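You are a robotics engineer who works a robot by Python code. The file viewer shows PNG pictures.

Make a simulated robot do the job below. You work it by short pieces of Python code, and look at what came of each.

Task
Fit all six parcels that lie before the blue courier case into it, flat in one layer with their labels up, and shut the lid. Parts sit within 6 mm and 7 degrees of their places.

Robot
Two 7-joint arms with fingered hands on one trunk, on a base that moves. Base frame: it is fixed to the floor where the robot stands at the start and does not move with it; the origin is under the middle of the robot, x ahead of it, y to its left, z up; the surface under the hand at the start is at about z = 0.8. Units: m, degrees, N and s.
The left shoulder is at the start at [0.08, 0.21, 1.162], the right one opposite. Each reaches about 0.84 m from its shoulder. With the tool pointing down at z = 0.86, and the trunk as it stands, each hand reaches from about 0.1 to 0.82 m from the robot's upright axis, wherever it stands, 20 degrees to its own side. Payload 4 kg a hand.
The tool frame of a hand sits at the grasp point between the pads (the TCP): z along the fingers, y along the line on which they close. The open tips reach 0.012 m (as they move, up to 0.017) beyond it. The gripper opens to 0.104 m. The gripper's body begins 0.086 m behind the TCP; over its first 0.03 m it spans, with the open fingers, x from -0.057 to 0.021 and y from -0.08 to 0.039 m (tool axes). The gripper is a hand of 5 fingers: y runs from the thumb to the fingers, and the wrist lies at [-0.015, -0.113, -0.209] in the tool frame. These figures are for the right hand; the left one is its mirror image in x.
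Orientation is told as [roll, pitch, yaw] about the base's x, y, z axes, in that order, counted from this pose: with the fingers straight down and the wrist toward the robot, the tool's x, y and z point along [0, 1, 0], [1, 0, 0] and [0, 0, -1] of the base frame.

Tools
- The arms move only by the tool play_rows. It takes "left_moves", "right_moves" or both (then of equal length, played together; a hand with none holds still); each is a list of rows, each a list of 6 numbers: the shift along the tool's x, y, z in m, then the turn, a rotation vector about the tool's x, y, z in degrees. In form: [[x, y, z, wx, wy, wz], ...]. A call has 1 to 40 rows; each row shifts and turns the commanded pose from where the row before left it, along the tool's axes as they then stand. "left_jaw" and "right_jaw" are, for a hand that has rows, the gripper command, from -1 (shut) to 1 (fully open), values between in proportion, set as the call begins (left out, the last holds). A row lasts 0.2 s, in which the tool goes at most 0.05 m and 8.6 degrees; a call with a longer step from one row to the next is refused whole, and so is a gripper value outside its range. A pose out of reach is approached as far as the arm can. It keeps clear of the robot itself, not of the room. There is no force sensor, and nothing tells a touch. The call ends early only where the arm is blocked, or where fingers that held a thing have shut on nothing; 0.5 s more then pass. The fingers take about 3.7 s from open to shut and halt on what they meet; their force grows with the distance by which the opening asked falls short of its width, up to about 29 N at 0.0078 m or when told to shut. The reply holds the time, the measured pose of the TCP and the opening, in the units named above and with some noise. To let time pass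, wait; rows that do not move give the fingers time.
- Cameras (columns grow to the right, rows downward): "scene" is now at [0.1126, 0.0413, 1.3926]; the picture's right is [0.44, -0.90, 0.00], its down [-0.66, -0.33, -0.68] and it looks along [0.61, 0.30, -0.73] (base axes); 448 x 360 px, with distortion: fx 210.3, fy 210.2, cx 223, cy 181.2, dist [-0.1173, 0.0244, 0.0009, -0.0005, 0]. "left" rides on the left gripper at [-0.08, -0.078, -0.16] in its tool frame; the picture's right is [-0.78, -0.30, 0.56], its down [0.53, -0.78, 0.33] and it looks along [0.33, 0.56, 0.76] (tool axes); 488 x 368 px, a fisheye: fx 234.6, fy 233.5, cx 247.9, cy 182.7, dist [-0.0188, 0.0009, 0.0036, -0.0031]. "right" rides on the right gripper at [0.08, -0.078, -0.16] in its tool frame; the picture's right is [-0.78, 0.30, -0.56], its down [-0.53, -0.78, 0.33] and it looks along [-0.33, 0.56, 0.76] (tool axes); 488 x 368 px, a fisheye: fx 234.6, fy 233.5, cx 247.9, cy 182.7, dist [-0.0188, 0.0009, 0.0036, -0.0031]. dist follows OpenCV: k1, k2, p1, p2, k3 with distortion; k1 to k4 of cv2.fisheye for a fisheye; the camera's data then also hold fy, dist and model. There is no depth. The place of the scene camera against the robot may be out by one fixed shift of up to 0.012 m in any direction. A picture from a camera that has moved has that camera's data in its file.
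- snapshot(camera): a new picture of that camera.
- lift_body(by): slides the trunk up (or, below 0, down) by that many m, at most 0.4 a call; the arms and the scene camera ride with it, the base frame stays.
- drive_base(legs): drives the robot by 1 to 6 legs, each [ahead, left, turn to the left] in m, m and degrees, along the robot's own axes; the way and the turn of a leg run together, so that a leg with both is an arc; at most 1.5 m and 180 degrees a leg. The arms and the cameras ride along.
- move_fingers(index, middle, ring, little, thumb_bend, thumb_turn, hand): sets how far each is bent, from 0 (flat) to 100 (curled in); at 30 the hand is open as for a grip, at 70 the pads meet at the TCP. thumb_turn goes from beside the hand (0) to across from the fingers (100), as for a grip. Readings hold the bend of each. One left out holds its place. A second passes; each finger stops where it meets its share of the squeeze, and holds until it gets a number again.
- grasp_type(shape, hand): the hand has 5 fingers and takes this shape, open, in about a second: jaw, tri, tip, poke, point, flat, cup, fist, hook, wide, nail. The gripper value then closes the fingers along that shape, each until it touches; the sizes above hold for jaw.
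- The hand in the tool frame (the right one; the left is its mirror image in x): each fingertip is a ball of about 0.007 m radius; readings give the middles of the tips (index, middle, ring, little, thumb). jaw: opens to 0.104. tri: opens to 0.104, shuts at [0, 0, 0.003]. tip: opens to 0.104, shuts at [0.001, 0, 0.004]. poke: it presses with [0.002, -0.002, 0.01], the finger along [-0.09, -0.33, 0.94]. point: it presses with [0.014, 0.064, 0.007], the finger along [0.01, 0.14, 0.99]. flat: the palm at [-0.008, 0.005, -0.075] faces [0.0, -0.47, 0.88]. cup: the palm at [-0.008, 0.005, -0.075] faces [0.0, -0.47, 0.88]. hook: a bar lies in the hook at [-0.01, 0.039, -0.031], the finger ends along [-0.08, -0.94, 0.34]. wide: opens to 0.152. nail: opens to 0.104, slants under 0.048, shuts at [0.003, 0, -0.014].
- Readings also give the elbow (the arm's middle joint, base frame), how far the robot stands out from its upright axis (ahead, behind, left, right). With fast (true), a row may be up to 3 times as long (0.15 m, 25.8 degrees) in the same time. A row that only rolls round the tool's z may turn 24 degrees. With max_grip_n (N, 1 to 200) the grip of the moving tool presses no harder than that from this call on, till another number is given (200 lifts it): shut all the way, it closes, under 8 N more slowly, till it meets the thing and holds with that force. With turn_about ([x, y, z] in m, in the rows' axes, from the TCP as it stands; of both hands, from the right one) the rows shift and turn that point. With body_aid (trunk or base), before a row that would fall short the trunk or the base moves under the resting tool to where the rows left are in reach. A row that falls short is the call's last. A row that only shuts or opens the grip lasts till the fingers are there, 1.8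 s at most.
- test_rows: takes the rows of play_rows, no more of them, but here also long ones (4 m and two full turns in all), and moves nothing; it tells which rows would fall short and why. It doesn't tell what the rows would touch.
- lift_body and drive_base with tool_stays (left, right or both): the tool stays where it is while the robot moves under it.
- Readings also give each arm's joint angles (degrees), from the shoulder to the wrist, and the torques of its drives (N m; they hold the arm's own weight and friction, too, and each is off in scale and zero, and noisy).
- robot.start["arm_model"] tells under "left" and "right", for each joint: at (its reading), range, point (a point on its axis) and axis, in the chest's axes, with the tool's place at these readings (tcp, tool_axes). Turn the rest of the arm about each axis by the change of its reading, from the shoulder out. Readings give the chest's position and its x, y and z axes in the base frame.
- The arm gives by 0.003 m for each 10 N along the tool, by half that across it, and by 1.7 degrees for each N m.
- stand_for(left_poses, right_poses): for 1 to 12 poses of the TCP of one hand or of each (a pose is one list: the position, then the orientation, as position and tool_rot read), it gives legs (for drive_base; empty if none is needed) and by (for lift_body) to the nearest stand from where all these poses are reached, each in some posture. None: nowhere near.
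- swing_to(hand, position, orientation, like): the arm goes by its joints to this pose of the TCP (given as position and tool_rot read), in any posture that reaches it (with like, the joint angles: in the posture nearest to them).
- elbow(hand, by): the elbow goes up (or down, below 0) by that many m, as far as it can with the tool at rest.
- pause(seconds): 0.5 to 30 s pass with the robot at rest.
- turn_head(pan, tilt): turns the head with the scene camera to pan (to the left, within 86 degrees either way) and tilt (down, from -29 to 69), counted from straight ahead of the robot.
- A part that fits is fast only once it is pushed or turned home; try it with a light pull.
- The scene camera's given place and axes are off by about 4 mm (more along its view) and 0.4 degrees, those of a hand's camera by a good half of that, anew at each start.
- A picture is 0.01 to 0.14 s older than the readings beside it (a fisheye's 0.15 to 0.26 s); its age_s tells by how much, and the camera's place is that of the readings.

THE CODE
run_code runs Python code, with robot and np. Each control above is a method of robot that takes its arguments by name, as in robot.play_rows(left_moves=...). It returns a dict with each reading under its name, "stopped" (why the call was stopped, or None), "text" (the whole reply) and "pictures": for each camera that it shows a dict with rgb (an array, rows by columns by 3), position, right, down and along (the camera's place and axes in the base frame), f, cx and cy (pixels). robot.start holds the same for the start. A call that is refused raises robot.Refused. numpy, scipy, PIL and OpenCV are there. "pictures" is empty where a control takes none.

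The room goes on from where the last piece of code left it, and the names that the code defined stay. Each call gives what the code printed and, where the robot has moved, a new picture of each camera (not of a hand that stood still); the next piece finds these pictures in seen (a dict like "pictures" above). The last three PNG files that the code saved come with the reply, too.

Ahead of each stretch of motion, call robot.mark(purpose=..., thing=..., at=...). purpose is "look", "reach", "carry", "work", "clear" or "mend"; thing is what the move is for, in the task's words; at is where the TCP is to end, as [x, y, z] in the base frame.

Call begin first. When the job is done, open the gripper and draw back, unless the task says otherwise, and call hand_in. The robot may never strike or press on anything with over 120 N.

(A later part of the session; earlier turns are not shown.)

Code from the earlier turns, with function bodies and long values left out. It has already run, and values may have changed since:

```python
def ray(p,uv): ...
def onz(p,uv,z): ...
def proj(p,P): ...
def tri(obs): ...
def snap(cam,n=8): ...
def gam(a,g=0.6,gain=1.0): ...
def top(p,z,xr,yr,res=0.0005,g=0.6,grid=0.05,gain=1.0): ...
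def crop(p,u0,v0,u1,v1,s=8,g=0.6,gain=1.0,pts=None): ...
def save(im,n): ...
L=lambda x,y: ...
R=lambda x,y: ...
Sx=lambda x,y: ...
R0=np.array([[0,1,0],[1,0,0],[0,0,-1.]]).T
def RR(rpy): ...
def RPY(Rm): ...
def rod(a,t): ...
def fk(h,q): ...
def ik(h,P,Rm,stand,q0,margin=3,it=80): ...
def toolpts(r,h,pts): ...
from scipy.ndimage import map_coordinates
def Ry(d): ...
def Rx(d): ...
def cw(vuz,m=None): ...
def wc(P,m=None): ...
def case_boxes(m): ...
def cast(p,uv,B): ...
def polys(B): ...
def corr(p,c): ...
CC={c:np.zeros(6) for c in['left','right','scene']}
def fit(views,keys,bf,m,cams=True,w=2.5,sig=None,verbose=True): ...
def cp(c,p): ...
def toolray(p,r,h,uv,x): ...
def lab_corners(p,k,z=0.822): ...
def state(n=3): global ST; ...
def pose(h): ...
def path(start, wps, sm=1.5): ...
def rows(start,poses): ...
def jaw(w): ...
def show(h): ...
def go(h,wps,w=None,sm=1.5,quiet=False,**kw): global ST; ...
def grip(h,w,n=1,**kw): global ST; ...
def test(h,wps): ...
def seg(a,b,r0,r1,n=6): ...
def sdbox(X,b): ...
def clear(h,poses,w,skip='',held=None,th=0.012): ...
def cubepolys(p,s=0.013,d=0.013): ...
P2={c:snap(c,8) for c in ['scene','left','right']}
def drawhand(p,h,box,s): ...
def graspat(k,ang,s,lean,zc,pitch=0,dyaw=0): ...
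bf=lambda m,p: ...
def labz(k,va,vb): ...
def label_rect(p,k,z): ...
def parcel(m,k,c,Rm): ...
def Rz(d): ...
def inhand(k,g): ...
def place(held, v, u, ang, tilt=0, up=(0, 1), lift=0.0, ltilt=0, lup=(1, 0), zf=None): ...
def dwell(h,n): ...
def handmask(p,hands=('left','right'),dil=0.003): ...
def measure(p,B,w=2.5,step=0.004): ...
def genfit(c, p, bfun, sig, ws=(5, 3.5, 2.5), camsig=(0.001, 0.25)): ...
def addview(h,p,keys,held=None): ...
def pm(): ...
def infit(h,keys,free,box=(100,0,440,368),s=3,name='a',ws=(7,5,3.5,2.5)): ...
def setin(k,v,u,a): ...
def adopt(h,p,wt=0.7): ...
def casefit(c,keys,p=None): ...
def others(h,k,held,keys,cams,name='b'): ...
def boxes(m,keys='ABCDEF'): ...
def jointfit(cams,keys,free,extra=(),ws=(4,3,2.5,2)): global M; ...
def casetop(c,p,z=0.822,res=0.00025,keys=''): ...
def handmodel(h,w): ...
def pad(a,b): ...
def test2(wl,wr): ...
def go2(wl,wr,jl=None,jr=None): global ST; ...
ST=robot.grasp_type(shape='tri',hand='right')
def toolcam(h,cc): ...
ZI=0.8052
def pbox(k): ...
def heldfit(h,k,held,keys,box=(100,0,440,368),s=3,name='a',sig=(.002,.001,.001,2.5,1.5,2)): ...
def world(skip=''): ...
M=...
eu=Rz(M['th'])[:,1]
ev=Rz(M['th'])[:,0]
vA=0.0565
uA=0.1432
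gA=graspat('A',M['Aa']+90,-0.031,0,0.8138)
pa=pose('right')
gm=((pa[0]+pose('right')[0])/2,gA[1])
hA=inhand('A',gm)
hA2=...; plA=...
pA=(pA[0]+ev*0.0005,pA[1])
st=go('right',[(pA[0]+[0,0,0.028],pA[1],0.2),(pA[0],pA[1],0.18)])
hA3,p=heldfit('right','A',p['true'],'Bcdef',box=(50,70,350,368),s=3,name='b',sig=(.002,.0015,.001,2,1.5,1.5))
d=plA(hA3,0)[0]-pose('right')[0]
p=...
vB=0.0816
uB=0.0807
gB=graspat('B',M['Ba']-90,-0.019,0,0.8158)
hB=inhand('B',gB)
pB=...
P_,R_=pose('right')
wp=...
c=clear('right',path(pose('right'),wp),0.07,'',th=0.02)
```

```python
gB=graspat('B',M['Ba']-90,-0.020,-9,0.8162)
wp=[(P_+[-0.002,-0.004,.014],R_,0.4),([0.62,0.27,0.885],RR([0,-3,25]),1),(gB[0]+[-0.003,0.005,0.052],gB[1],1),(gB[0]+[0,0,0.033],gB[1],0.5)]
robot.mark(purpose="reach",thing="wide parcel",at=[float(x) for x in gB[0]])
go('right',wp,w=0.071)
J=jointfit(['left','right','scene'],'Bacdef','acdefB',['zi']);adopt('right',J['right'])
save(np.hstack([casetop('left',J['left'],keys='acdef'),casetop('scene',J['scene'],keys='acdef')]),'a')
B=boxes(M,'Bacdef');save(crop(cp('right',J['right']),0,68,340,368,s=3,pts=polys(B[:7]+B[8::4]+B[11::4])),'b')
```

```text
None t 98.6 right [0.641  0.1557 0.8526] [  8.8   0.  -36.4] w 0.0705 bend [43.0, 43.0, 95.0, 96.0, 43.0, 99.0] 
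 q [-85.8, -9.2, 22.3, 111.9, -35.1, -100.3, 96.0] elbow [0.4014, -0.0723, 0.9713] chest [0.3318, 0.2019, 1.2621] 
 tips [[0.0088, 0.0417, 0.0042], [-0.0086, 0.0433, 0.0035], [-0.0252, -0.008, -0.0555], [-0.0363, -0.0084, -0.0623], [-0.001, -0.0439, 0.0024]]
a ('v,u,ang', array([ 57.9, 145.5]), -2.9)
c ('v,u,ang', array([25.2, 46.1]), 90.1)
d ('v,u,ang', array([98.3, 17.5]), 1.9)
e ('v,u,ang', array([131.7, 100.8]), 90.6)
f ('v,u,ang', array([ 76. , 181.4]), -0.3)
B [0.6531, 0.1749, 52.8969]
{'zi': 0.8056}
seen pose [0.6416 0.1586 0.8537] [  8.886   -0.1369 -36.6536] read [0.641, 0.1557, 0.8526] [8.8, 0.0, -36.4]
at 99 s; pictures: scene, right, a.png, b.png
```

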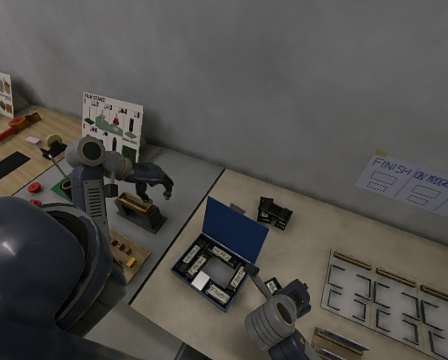

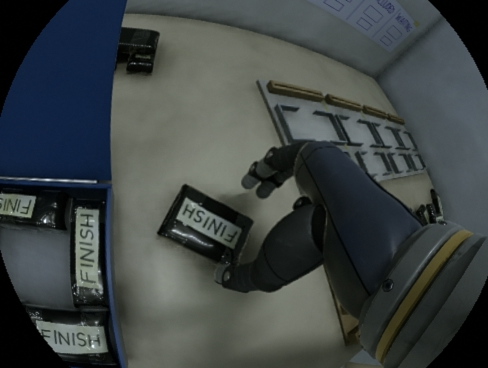

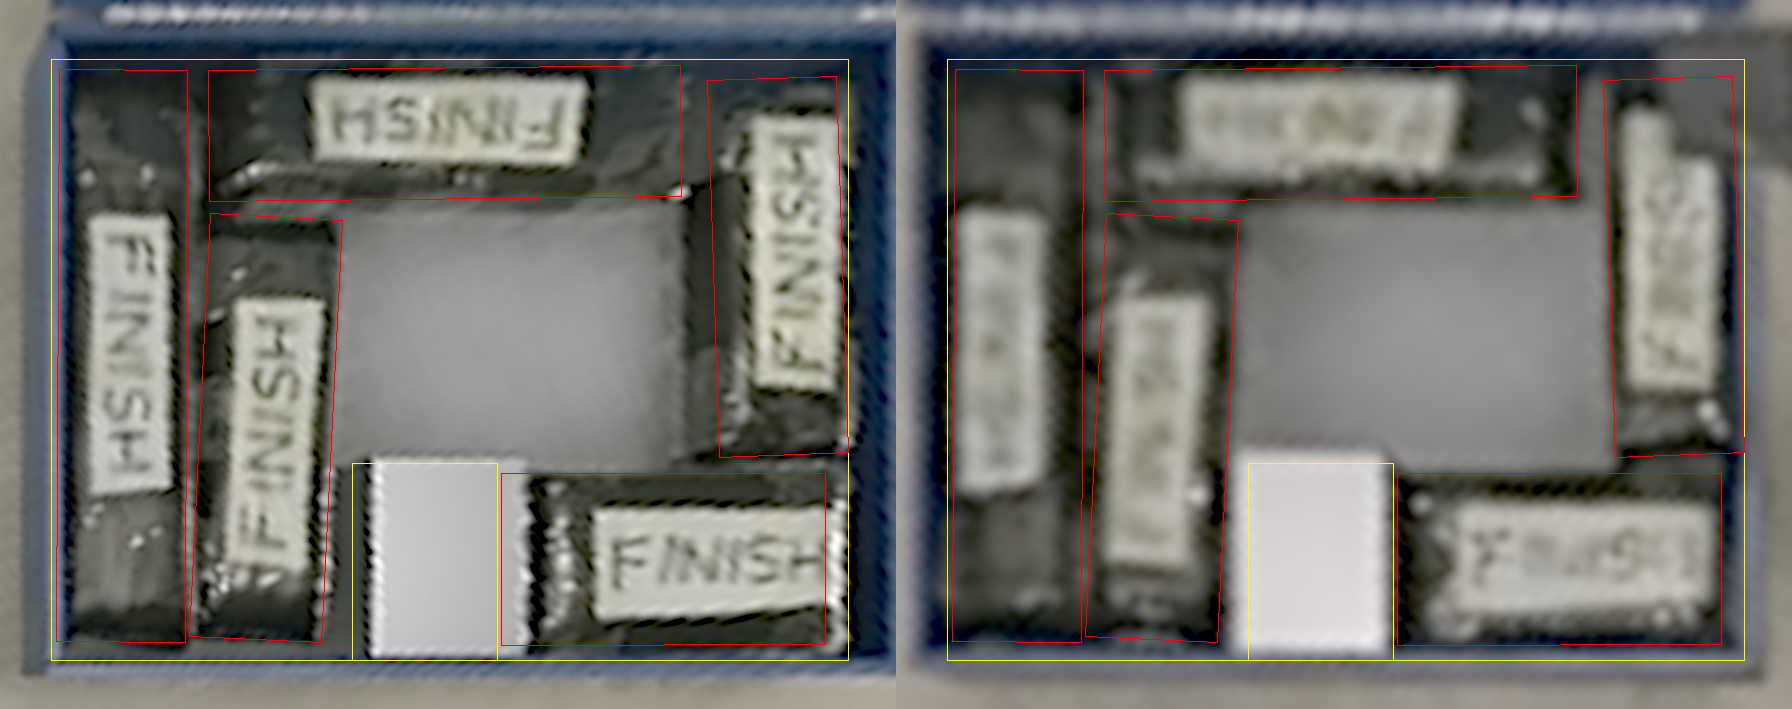

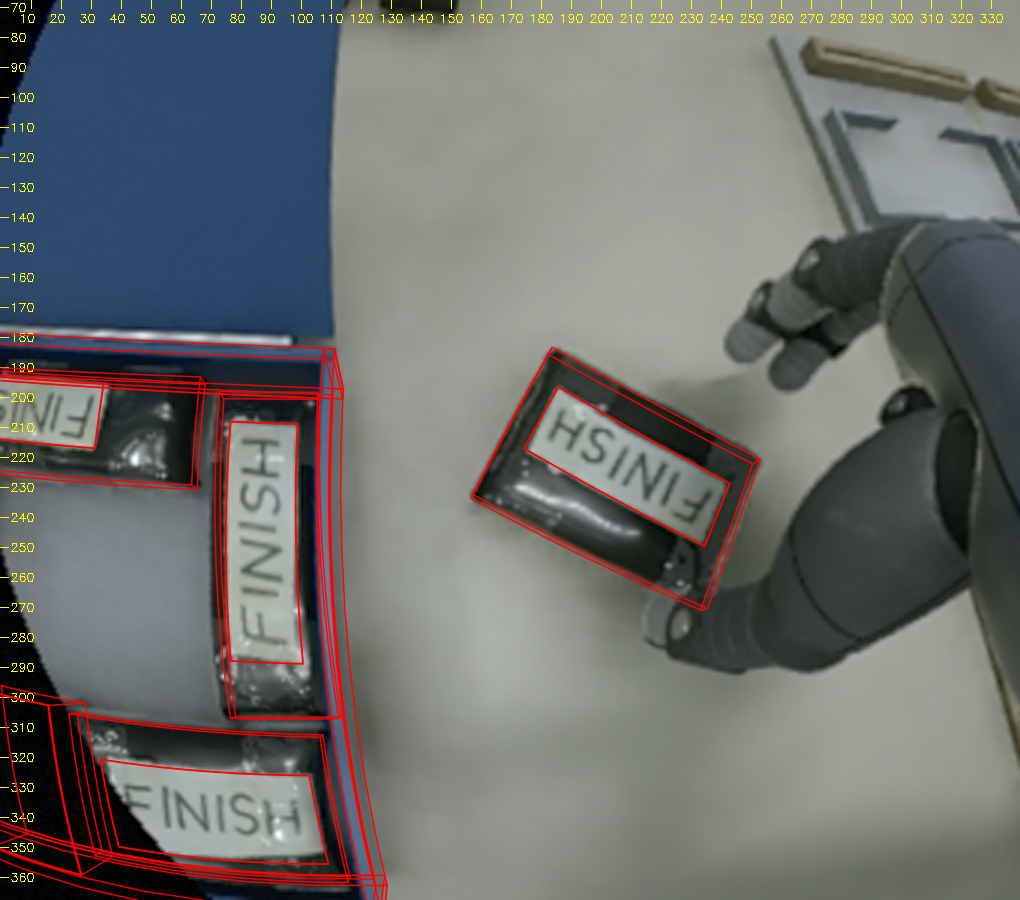

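```python
gB=graspat('B',M['Ba']-90,-0.0195,-9,0.8158)
go('right',[(gB[0]+[0,0,0.016],gB[1],0.35),(gB[0],gB[1],0.22)]);print(gB[0]);pa=pose('right')
grip('right',0.0,1,max_grip_n=16)
gm=((pa[0]+pose('right')[0]+gB[0])/3,gB[1]);hB=inhand('B',gm);print(hB[0])
if 0.047<ST['right_grip_width']<0.059:
    plB=lambda h,l=0.0005:place(h,vB,uB-0.002,90,0,(0,1),l,15.5,(0,-1),ZI)
    pB=plB(hB)
    wcar=[(gm[0]+[0,0,0.012],gB[1],0.3),(gm[0]+[-0.003,0.02,0.058],Rz(4)@gB[1],0.8),(pB[0]+[0,-0.03,0.055],pB[1],0.9),(pB[0]+[0,0,0.036],pB[1],0.5)]
    c=clear('right',path(pose('right'),wcar),0.053,'B',hB,th=0.02);print(c)
    if min(v for k,v in c.items() if 'table' not in k)>6:
        robot.mark(purpose="carry",thing="wide parcel",at=[float(x) for x in pB[0]])
        go('right',wcar)
        hB2,p=heldfit('right','B',hB,'acdef',box=(50,70,350,368),s=3,sig=(.002,.0015,.001,2,1.,1.5))
        others('right','B',hB2,'acdef',['left','scene'])
        pB=plB(hB2);print(pB[0]-pose('right')[0],RPY(pB[1]),clear('right',[plB(p['true'])],0.053,'B',p['true'],th=0.008))
```

```text
None t 100.2 right [0.6407 0.1574 0.8191] [  9.2   0.1 -37.5] w 0.0705 bend [43.0, 43.0, 95.0, 96.0, 43.0, 99.0] 
 q [-85.2, -10.5, 20.9, 106.4, -34.3, -95.5, 101.7] elbow [0.3976, -0.0856, 0.9714] chest [0.3318, 0.2019, 1.2621] 
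 tips [[0.0088, 0.0417, 0.0042], [-0.0086, 0.0433, 0.0035], [-0.0252, -0.008, -0.0555], [-0.0363, -0.0084, -0.0623], [-0.001, -0.0439, 0.0024]]
[0.641  0.1589 0.8195]
None t 101.7 right [0.6408 0.1575 0.8194] [  9.2   0.1 -37.5] w 0.0509 bend [50.0, 50.0, 99.0, 100.0, 50.0, 100.0] 
 q [-85.2, -10.5, 20.9, 106.4, -34.3, -95.5, 101.7] elbow [0.3976, -0.0856, 0.9714] chest [0.3318, 0.2019, 1.2621] 
 tips [[0.0094, 0.0326, 0.0035], [-0.0083, 0.0334, 0.0036], [-0.0251, -0.0067, -0.0609], [-0.0358, -0.0073, -0.0655], [-0.0005, -0.034, 0.0022]]
[ 0.0195 -0.0005  0.0109]
{'tips-table': 11.0, 'held-block': 9.9, 'held-table': 4.3, 'held-A': 17.3, 'held-E': 13.2}
None t 104.1 right [0.6344 0.339  0.8769] [-6.9 -0.2 -7.4] w 0.0504 bend [50.0, 50.0, 100.0, 100.0, 50.0, 100.0] 
 q [-83.7, 24.9, 14.4, 82.6, -44.6, -100.2, 64.9] elbow [0.4201, 0.0987, 0.9817] chest [0.3324, 0.2032, 1.2624] 
 tips [[0.0094, 0.0326, 0.0035], [-0.0083, 0.0334, 0.0044], [-0.0254, -0.0048, -0.0647], [-0.0371, -0.0055, -0.0697], [-0.0005, -0.034, 0.0022]]
in-hand shift [-0.0019  0.0008 -0.0013  1.5856 -0.2429  0.6423] seen-read [ 0.0012  0.0019 -0.0001] 
parcel in case frame [0.0815 0.0839 0.863 ] [ 0.7996 15.4957 90.4765]
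left sees shift [ 0.0001  0.0003 -0.0001  0.1651 -0.0047  0.217 ]
scene sees shift [-0.0007  0.0002 -0.     -0.0385 -0.0152  0.1481]
[-0.0003 -0.0006 -0.0352] [-6.9    -0.9706 -7.6628] {'tips-C': -0.4, 'tips-E': 1.0, 'held-floor': 0.5, 'held-block': 4.3, 'held-table': 5.7, 'held-A': 1.5, 'held-C': 6.7, 'held-D': 7.1, 'held-E': 5.1}
at 104 s; pictures: scene, right, a.png, b.png
```

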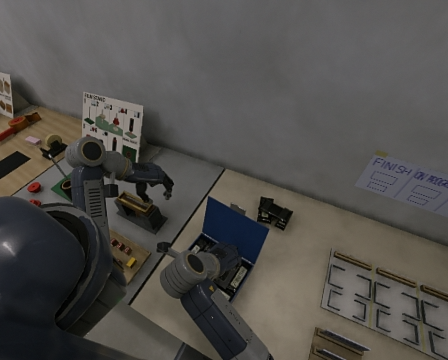

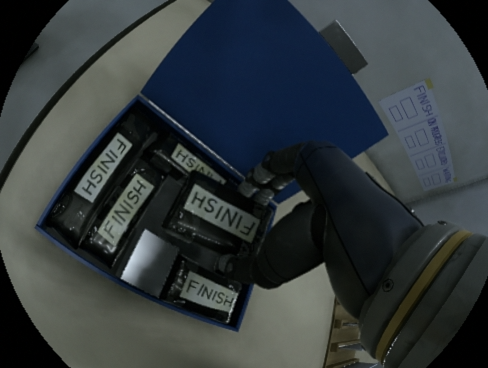

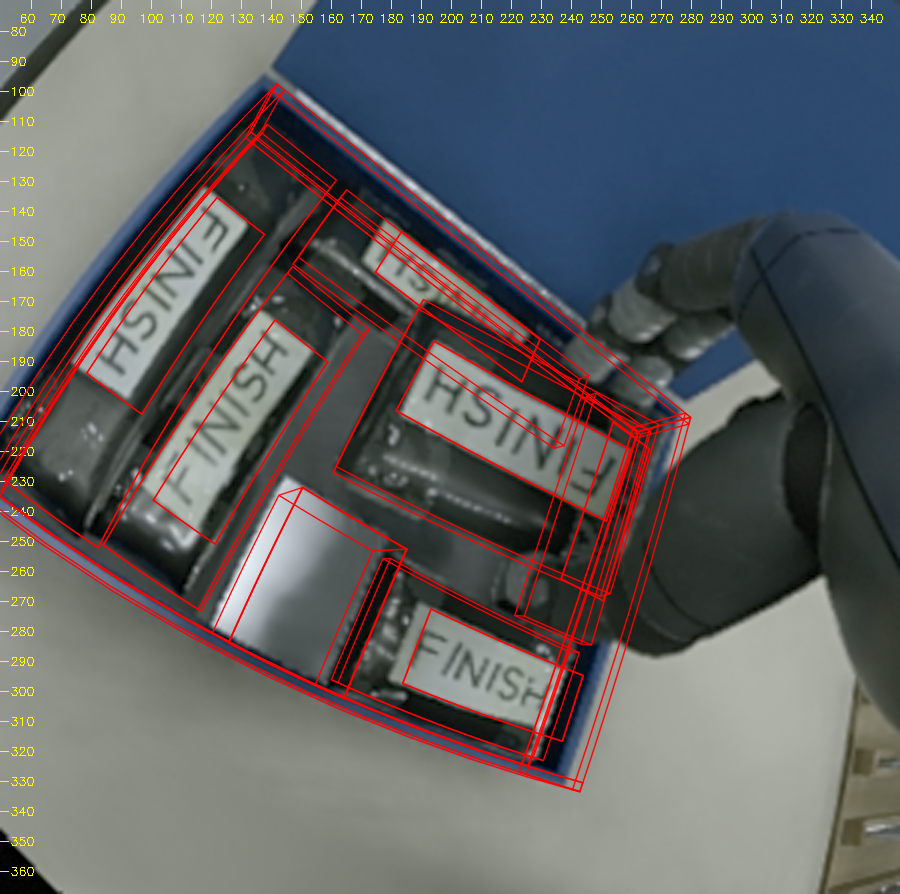

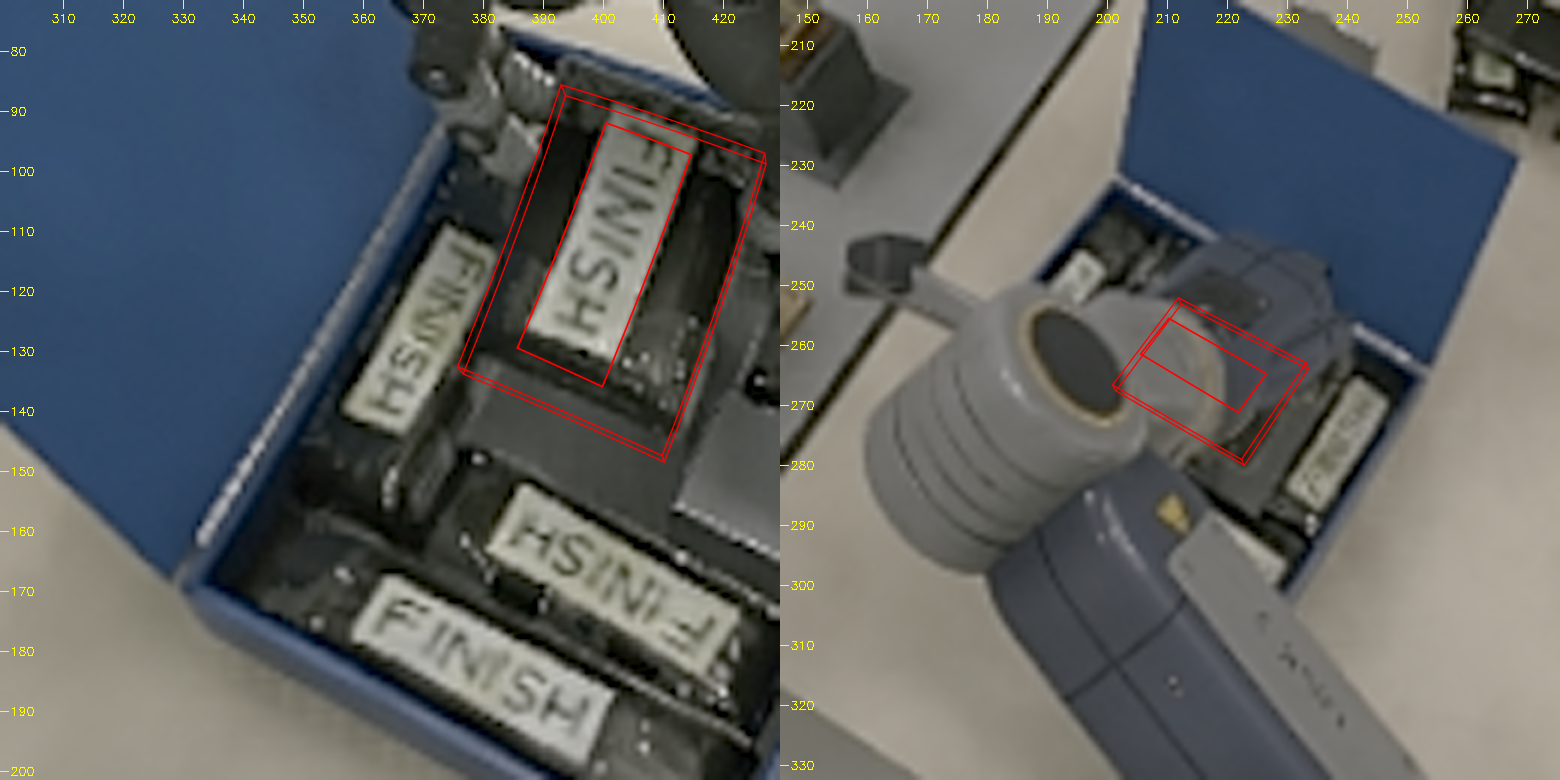

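```python
_gf=genfit
def coarse(c,p,keys):
    # search the camera's sideways shift by how bright the known labels are
    B=boxes(M,keys);g=np.array([[a,b,1] for a in np.linspace(-.97,.97,14) for b in(-.9,-.75,.75,.9)]+[[a,b,1] for a in(-.97,.97) for b in np.linspace(-.8,.8,10)])
    X=np.concatenate([b[0]+(g*b[2])@b[1].T for b in B[11::4]]);gr=p['rgb'].mean(-1);pc=corr(p,CC[c]);best=[]
    uv=proj(pc,X);ok=(uv[:,0]>10)&(uv[:,0]<478)&(uv[:,1]>10)&(uv[:,1]<358);X=X[ok];uv=uv[ok].astype(int);X=X[p['mask'][uv[:,1],uv[:,0]]==0]
    for a in np.arange(-.008,.0081,.001):
        for b in np.arange(-.008,.0081,.001):
            uv=proj(corr(pc,np.array([a,b,0,0,0,0])),X);best.append((map_coordinates(gr,[uv[:,1],uv[:,0]],order=1).mean(),a,b))
    return np.r_[max(best)[1:],0,0,0,0]
def heldfit2(h,k,held,keys,**kw):
    global genfit
    def g(c,q,bfun,sig,ws=(5,3.5,2.5),camsig=(.001,.25)):
        if len(sig): return _gf(c,q,bfun,sig,ws,camsig)
        o=coarse(c,q,keys);q2=corr(q,o);_gf(c,q2,bfun,sig,(3,2.5,2),camsig);q['own']=o+q2['own'];print('coarse',o[:2])
    genfit=g
    try: return heldfit(h,k,held,keys,**kw)
    finally: genfit=_gf
hB2,p=heldfit2('right','B',hB,'acdef',box=(30,70,330,368),s=3,sig=(.002,.0015,.001,2,1.,1.5))
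others('right','B',hB2,'acdef',['left','scene'])
pB=plB(hB2);print(pB[0]-pose('right')[0],RPY(pB[1]));_=casefit('left','af')
```

```text
coarse [0.006 0.002]
in-hand shift [-0.0019  0.0007 -0.0013  1.4357 -0.1342  0.5681] seen-read [ 0.0006 -0.0039  0.0007] 
parcel in case frame [0.0816 0.078  0.8638] [ 1.0625 15.6283 90.5317]
left sees shift [-0.0001  0.0003 -0.0002  0.0465 -0.1864  0.06  ]
scene sees shift [ 0.0009 -0.      0.      0.044   0.0159 -0.3749]
[ 0.0004  0.0052 -0.0361] [-6.7655 -1.2227 -7.6482]
left case shift [ 0.0001  0.0009 -0.4959  0.0073] [ 0.0009 -0.0003 -0.0005  0.0085  0.0096  0.1306]
at 104 s; pictures: a.png, b.png
```

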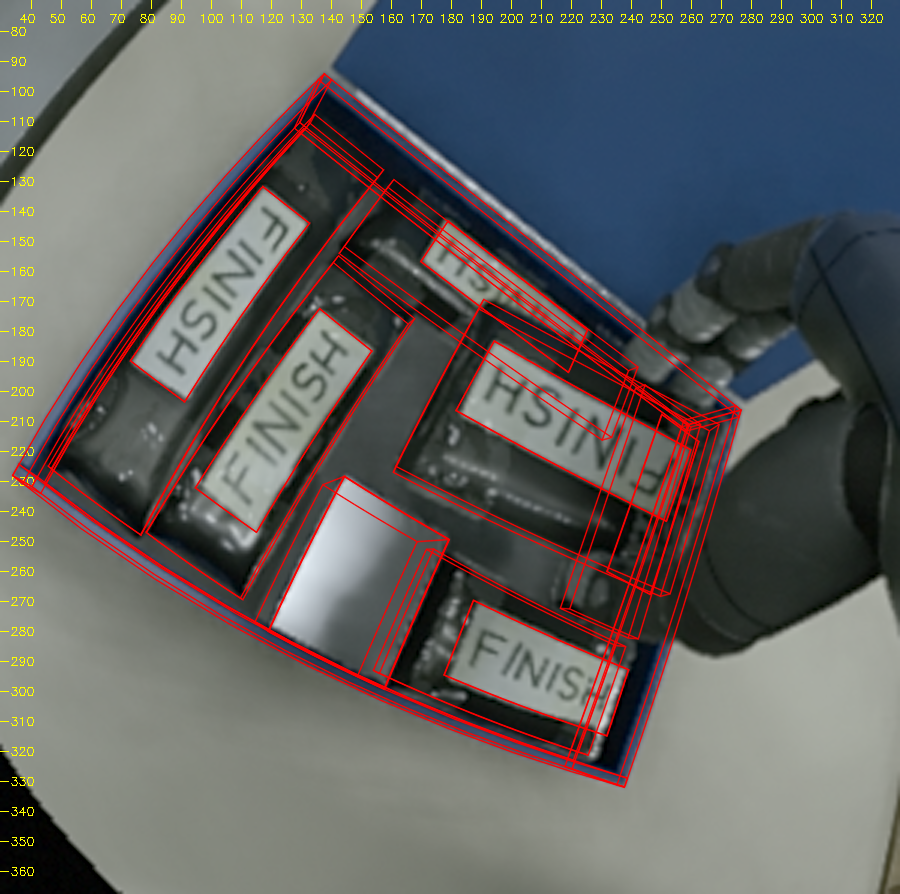

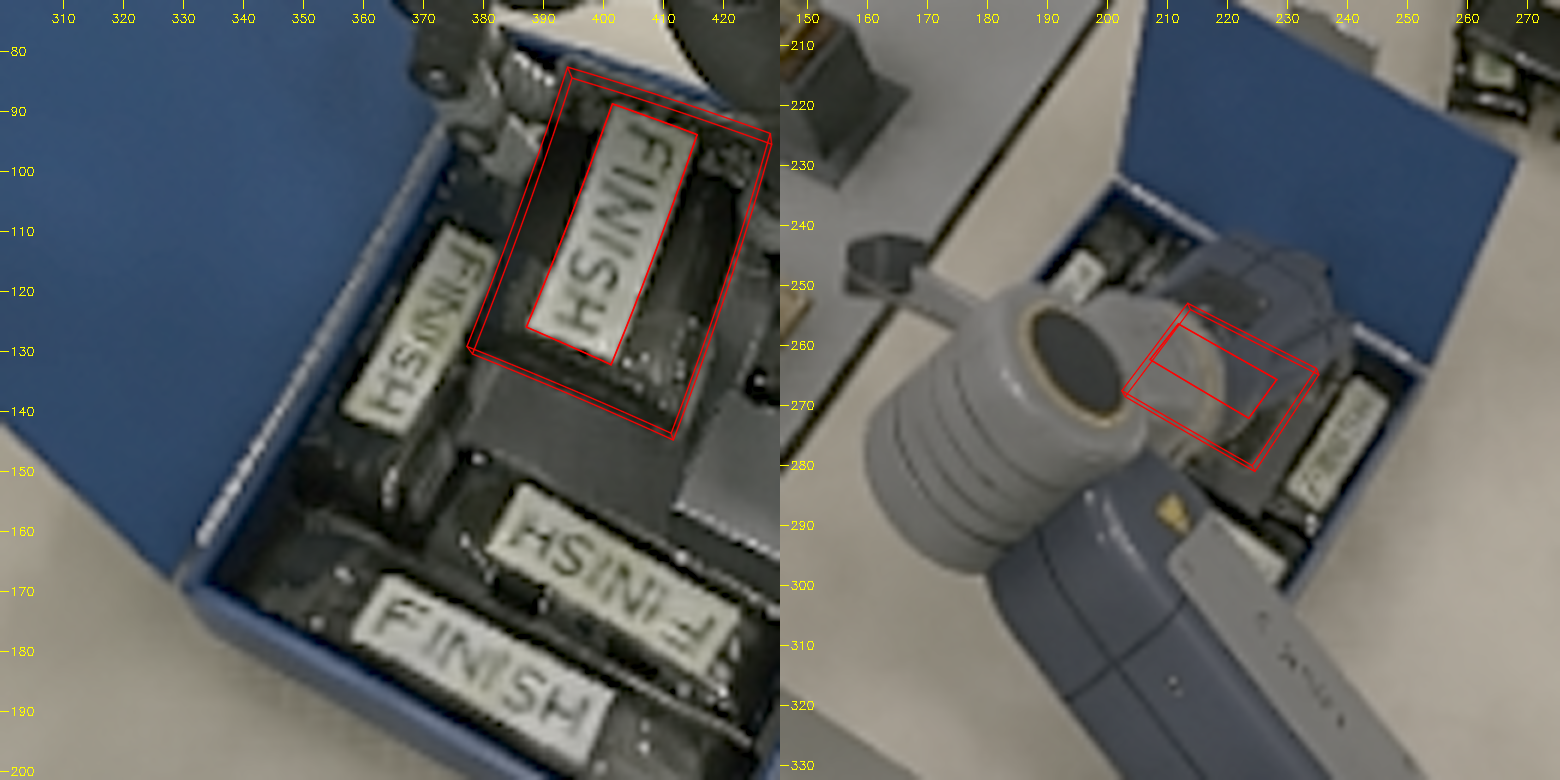

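```python
pB=(pB[0]-eu*0.0007,RR([-6.8,-0.5,-7.65]))
st=go('right',[(pB[0]+[0,0,0.028],pB[1],0.18),(pB[0],pB[1],0.18)])
hB3,p=heldfit2('right','B',p['true'],'acdef',box=(30,50,330,350),s=3,name='b',sig=(.002,.0015,.001,2,1.5,1.5))
d=plB(hB3,0)[0]-pose('right')[0];print('left over',d)
if not st and np.linalg.norm(d)<0.003:
    P_,R_=pose('right')
    robot.mark(purpose="clear",thing="wide parcel",at=[float(x) for x in P_+[0,0,0.03]])
    go('right',[dwell('right',3),(P_+[0.0,0,0.03],R_,0.35)],w=0.064)
    setin('B',vB,uB,90)
    J=jointfit(['left','right'],'abcdef','abcdef',['zi']);adopt('right',J['right'])
    save(np.hstack([casetop('left',J['left'],z=0.828,keys='abcdef'),casetop('right',J['right'],z=0.828,keys='abcdef')]),'a')
    B=boxes(M,'abcdef');save(crop(cp('right',J['right']),30,50,330,350,s=3,pts=polys(B[:7]+B[11::4])),'c')
```

```text
None t 105.8 right [0.6345 0.344  0.8403] [-6.4 -0.4 -7.3] w 0.0502 bend [50.0, 50.0, 100.0, 100.0, 50.0, 100.0] 
 q [-83.7, 23.5, 14.1, 77.1, -43.8, -95.1, 70.1] elbow [0.4157, 0.0913, 0.9802] chest [0.3324, 0.2029, 1.2625] 
 tips [[0.0094, 0.0326, 0.0035], [-0.0083, 0.0334, 0.0044], [-0.0254, -0.0048, -0.0647], [-0.0371, -0.0055, -0.0697], [-0.0005, -0.034, 0.0022]]
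coarse [0.001 0.001]
in-hand shift [-0.0004 -0.0003 -0.0012  0.5156 -0.9452  0.6404] seen-read [-0.0001 -0.0005  0.001 ] 
parcel in case frame [0.0804 0.0857 0.8265] [ 1.4156 14.4551 91.0703]
left over [ 0.0004 -0.0022  0.001 ]
None t 108.5 right [0.6329 0.343  0.8704] [-6.5 -0.4 -7.3] w 0.0632 bend [45.0, 45.0, 95.0, 96.0, 46.0, 99.0] 
 q [-83.4, 25.0, 13.5, 81.0, -44.4, -99.2, 66.5] elbow [0.4184, 0.0984, 0.98] chest [0.3323, 0.2031, 1.2624] 
 tips [[0.0087, 0.0384, 0.0033], [-0.0093, 0.0395, 0.0039], [-0.0245, -0.0066, -0.0552], [-0.0362, -0.0073, -0.0624], [0.0003, -0.0398, 0.0024]]
a ('v,u,ang', array([ 57.4, 145.2]), -3.2)
b ('v,u,ang', array([81.3, 84.1]), 91.0)
c ('v,u,ang', array([24.3, 44. ]), 91.9)
d ('v,u,ang', array([98.1, 17.3]), 3.1)
e ('v,u,ang', array([131.9, 101.4]), 89.5)
f ('v,u,ang', array([ 75.5, 181.2]), 0.1)
{'zi': 0.8057}
seen pose [0.6341 0.3437 0.869 ] [-6.5886 -0.8152 -7.4797] read [0.6329, 0.343, 0.8704] [-6.5, -0.4, -7.3]
at 109 s; pictures: scene, right, b.png, a.png, c.png
```

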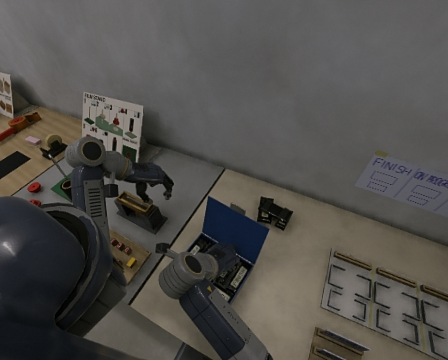

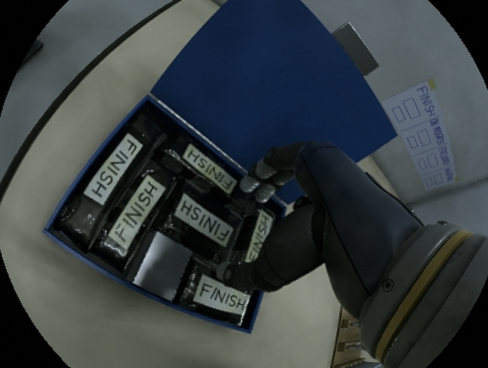

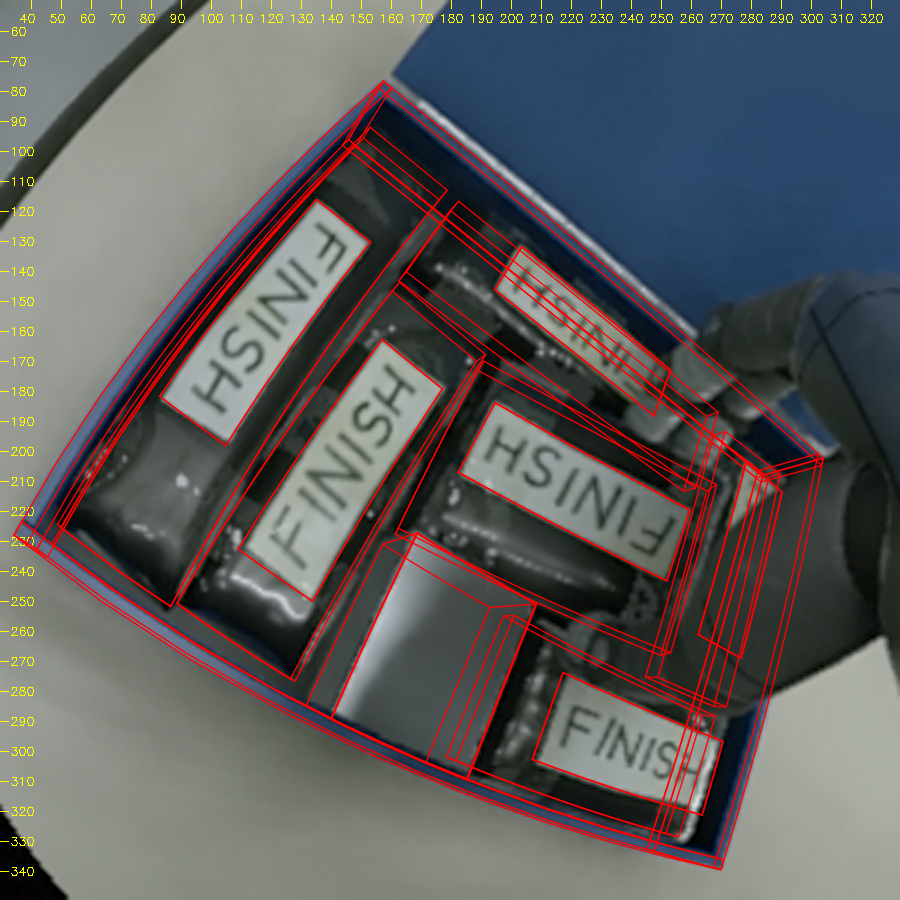

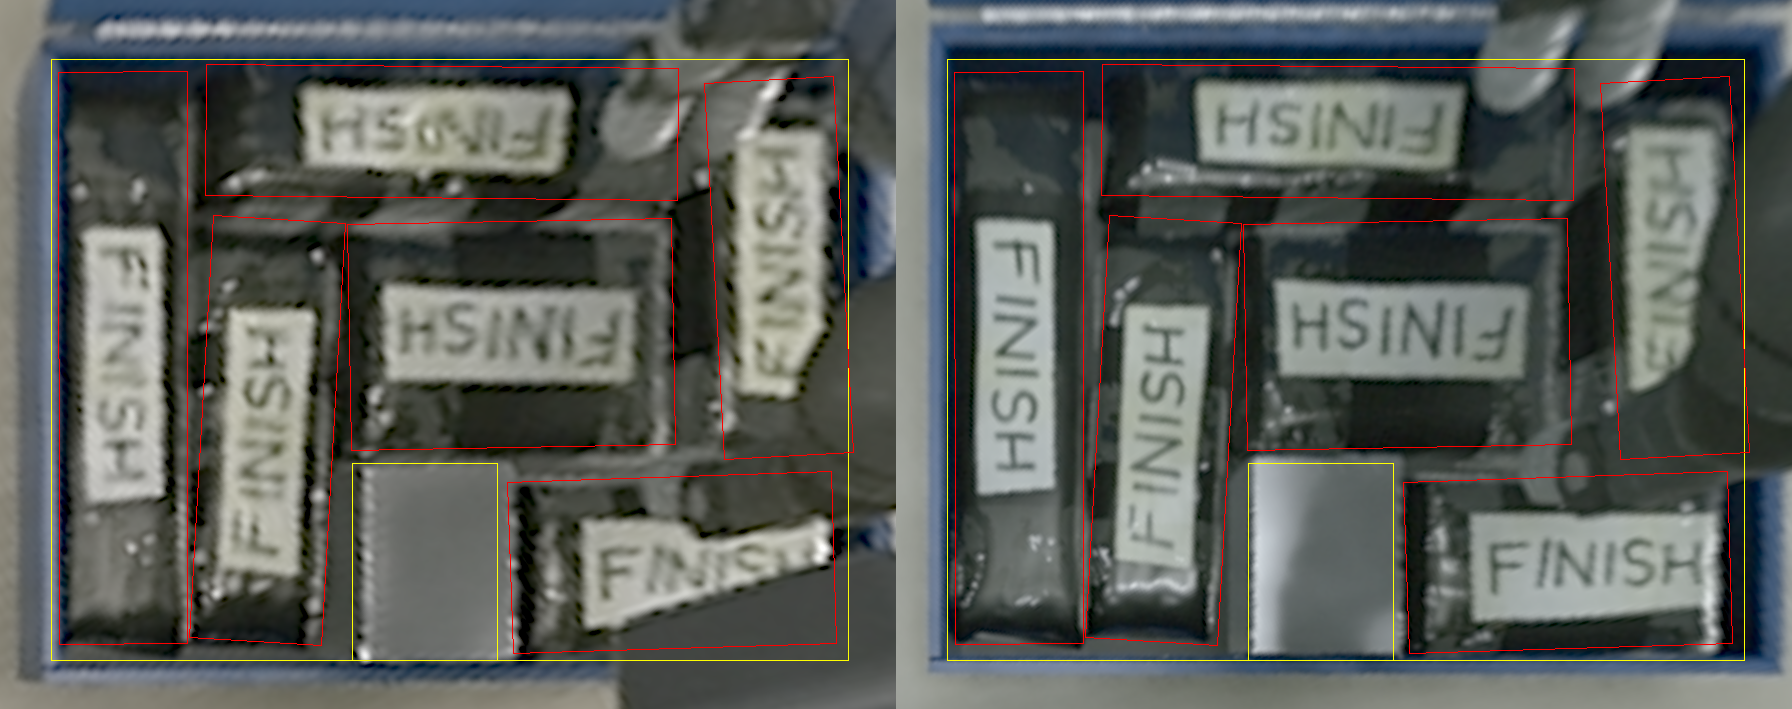

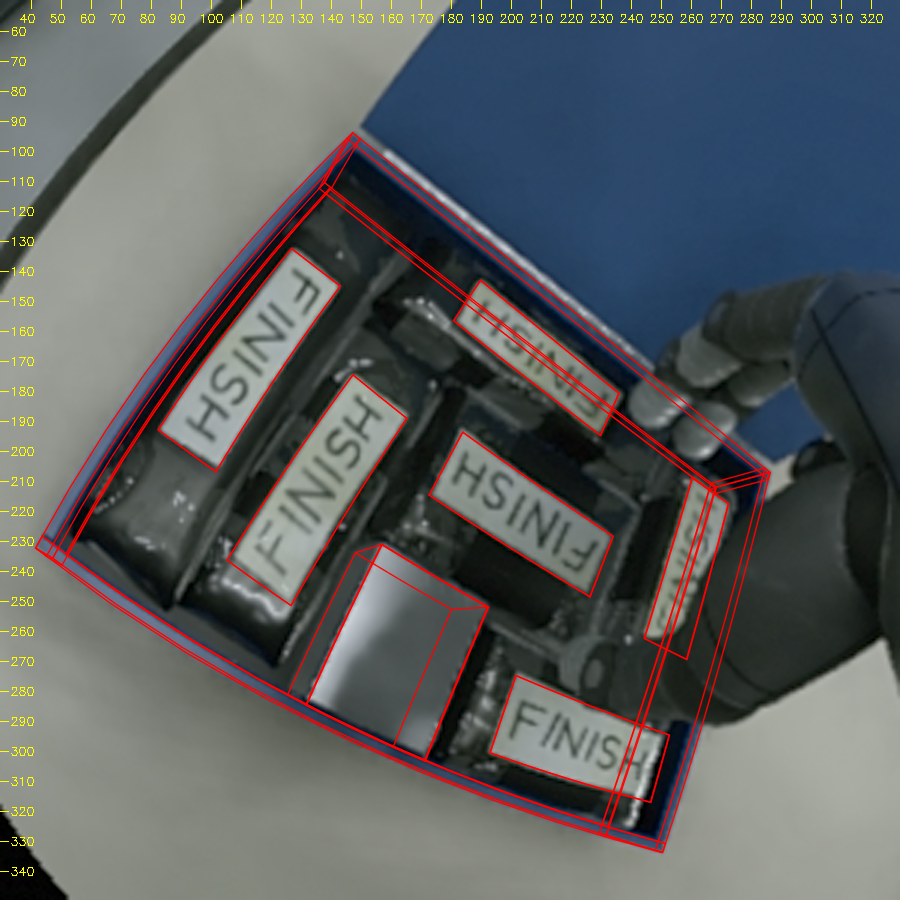

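```python
tb=world()['tab'];tp=polys([(tb[0],tb[1],tb[2],0)])
save(np.hstack([crop(cp('left',J['left']),250,0,340,90,s=9,pts=tp),crop(cp('right',J['right']),310,5,400,95,s=9,pts=tp)]),'a')
q=cp('right',P2['right']);save(crop(q,40,185,120,265,s=10,pts=tp),'b')
```

```text
at 109 s; pictures: a.png, b.png
```

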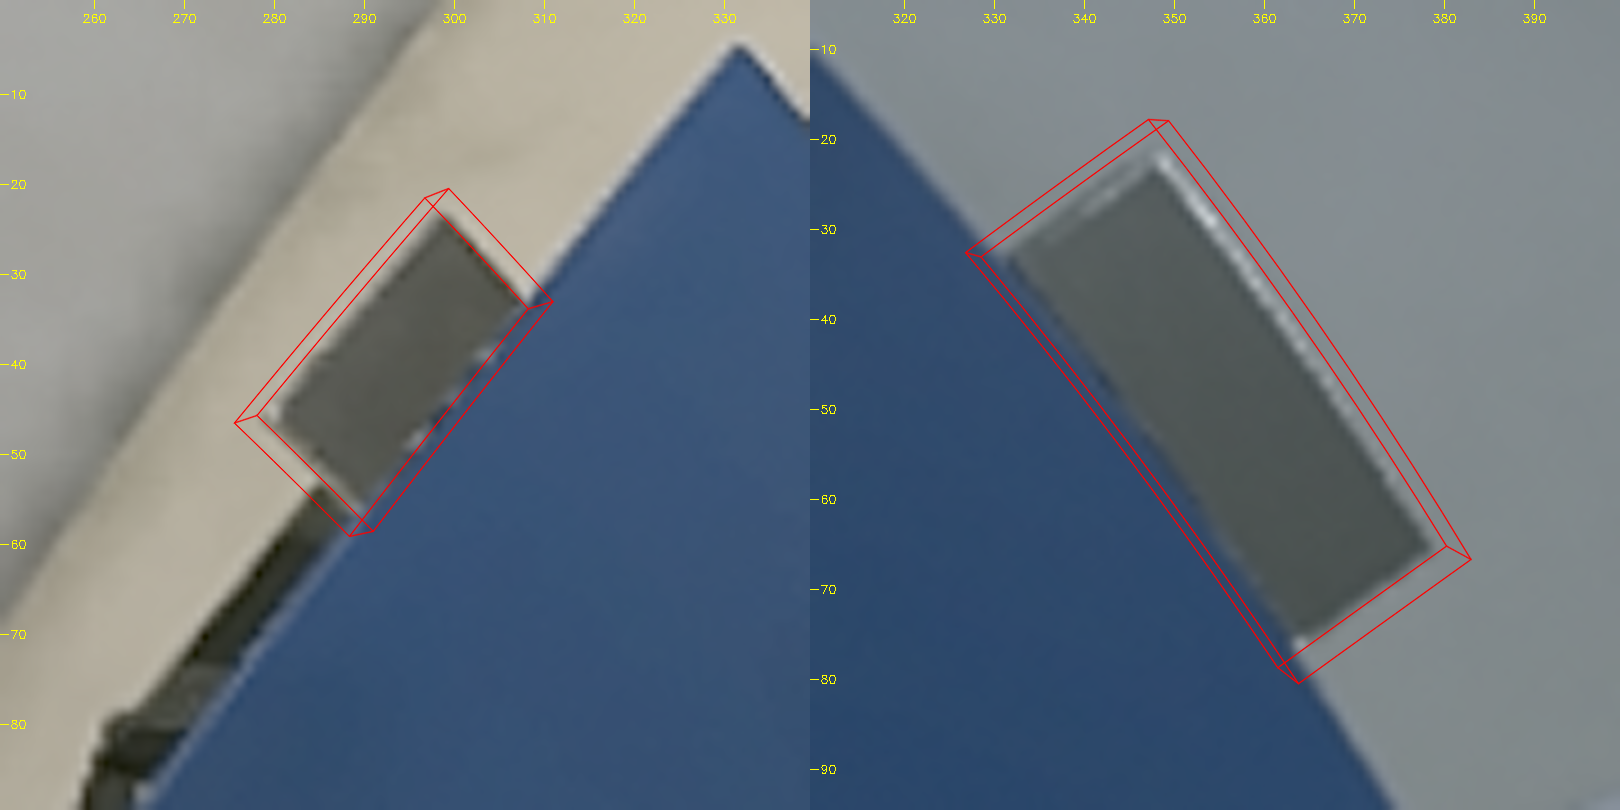

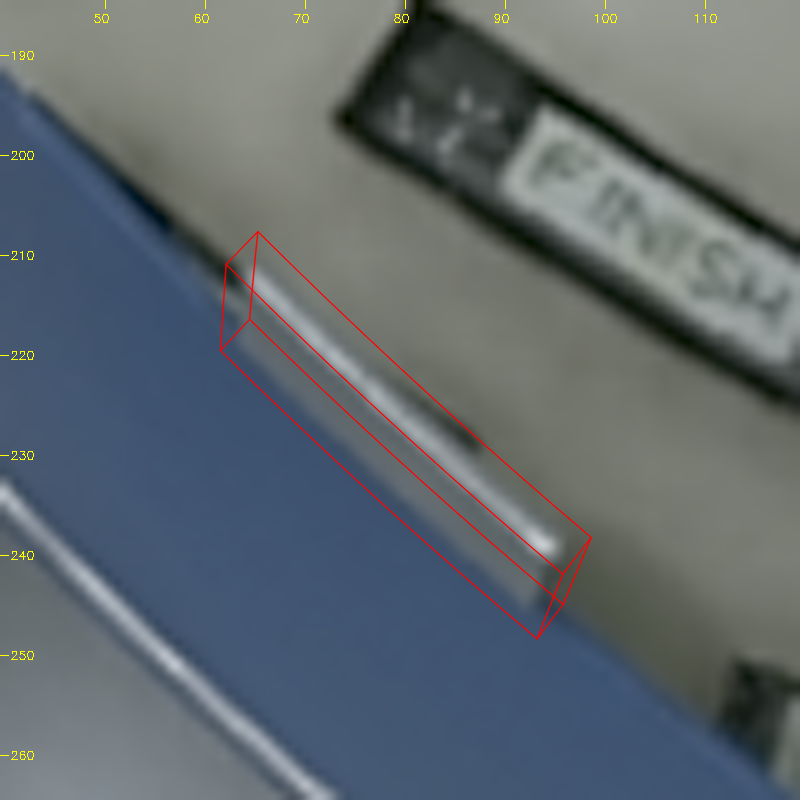

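```python
VH,ZH=M['H']+0.0055,0.8365
def lidpose(a,pitch,yaw,r=0.155,u=None):
    Rm=Rz(M['th']+yaw)@Ry(pitch)@R0
    return cw([VH-r*np.sin(np.radians(a)),M['W']/2 if u is None else u,ZH+r*np.cos(np.radians(a))])-Rm@[0,0,.0035],Rm
l=case_boxes(M)[7];tpt=wc(l[0]+l[1]@[0,0,M['ll']/2]);a0=-np.degrees(np.arctan2(tpt[0]-VH,tpt[2]-ZH));print(tpt,a0,np.hypot(tpt[0]-VH,tpt[2]-ZH))
P_,R_=pose('right')
wr=[(P_+[-0.005,-0.02,0.025],R_,0.7),([0.63,0.12,0.94],RR([0,0,15]),1),([0.64,0.07,0.95],RR([0,0,25]),0.7)]
def plan(p0,p1,y0,y1):
    g=lidpose(a0,p0,y0)
    app=[(g[0]+[0.012,0.11,0.05],g[1],0.7),(lidpose(a0,p0,y0,0.195,M['W']/2+0.012)[0],g[1],0.7),(g[0],g[1],0.3)]
    arc=[]
    for a in np.linspace(a0,90,12)[1:]:
        f=np.clip((a-10)/80,0,1);q=lidpose(a,p0+(p1-p0)*f,y0+(y1-y0)*f,0.155+0.002*f);arc.append((q[0],q[1],0.42 if a<75 else 0.25))
    return app,arc
for cfg in[(-8,-43,-15,-20),(-15,-43,-15,-20),(-12,-40,-20,-30)]:
    app,arc=plan(*cfg);print(cfg,clear('left',path(pose('left'),app),0.03,'',th=0.015));test2([(pose('left')[0],pose('left')[1])]+app+arc,wr)
```

```text
[0.2059 0.0996 0.9847] -18.751866076850124 0.1565061207520375
(-8, -43, -15, -20) {'tips-lid': 10.1, 'tips-tab': 7.1, 'fingers-tab': 4.4, 'curled-tab': 10.8}
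every row is in reach
(-15, -43, -15, -20) {'tips-lid': 9.0, 'tips-tab': 5.9, 'fingers-tab': 2.1, 'curled-tab': 11.0}
every row is in reach
(-12, -40, -20, -30) {'tips-lid': 8.8, 'tips-tab': 5.2, 'fingers-tab': 1.6, 'curled-tab': 10.5}
every row is in reach
at 109 s; pictures: scene
```

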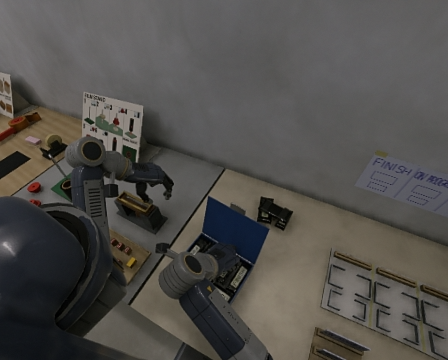

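```python
app,arc=plan(-8,-43,-15,-20)
robot.mark(purpose="reach",thing="lid of the courier case",at=[float(x) for x in app[-1][0]])
go2(app,wr,None,0.104)
J=jointfit(['left','right','scene'],'abcdef','abcdef',['zi']);adopt('left',J['left'],0.5)
print(wc(toolpts(ST,'left',ST['left_fingertips'])),clear('left',[pose('left')],0.024,'',th=0.015))
save(np.hstack([casetop('right',J['right'],z=0.828,keys='abcdef'),casetop('scene',J['scene'],z=0.828,keys='abcdef')]),'a')
```

```text
None t 112.2 left [0.7588 0.3557 0.9864] [  0.3  -7.9 -22.9] w 0.0308 bend [57.0, 57.0, 95.0, 96.0, 58.0, 100.0] 
 q [58.1, 12.4, -59.6, 125.4, 23.0, -86.7, -9.8] elbow [0.4245, 0.4687, 0.9693] chest [0.3318, 0.2, 1.2614] 
 tips [[-0.009, 0.0241, 0.0043], [0.009, 0.0235, 0.0046], [0.025, -0.0069, -0.0565], [0.0363, -0.0077, -0.0625], [0.0012, -0.0245, 0.0022]]
None t 112.2 right [0.6389 0.0696 0.9507] [ 0.   0.1 24.8] w 0.0983 bend [31.0, 30.0, 95.0, 96.0, 33.0, 97.0] 
 q [-64.3, -27.5, 44.5, 140.3, 16.1, -81.5, 8.2] elbow [0.3346, -0.1389, 1.0004] chest [0.3318, 0.2, 1.2614] 
 tips [[0.0083, 0.0562, 0.0044], [-0.0086, 0.0592, 0.004], [-0.0245, -0.0066, -0.0552], [-0.0362, -0.0073, -0.0624], [-0.0009, -0.0586, 0.0018]]
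a ('v,u,ang', array([ 57.9, 145.2]), -3.2)
b ('v,u,ang', array([81.7, 83.7]), 90.7)
c ('v,u,ang', array([23.9, 43.2]), 90.6)
d ('v,u,ang', array([97.9, 17.4]), 1.0)
e ('v,u,ang', array([132.3, 100.3]), 90.1)
f ('v,u,ang', array([ 76.1, 179.9]), 1.3)
{'zi': 0.8065}
seen pose [0.7594 0.3563 0.9849] [  0.3124  -7.6454 -22.7725] read [0.7588, 0.3557, 0.9864] [0.3, -7.9, -22.9]
[[0.2242 0.0838 0.9847]
 [0.2285 0.1013 0.9844]
 [0.1955 0.1267 1.0408]
 [0.197  0.138  1.0467]
 [0.1803 0.1065 0.9801]] {'tips-lid': 5.1, 'tips-tab': 3.0, 'fingers-tab': 0.6, 'curled-tab': 10.0}
at 112 s; pictures: scene, right, left, a.png
```

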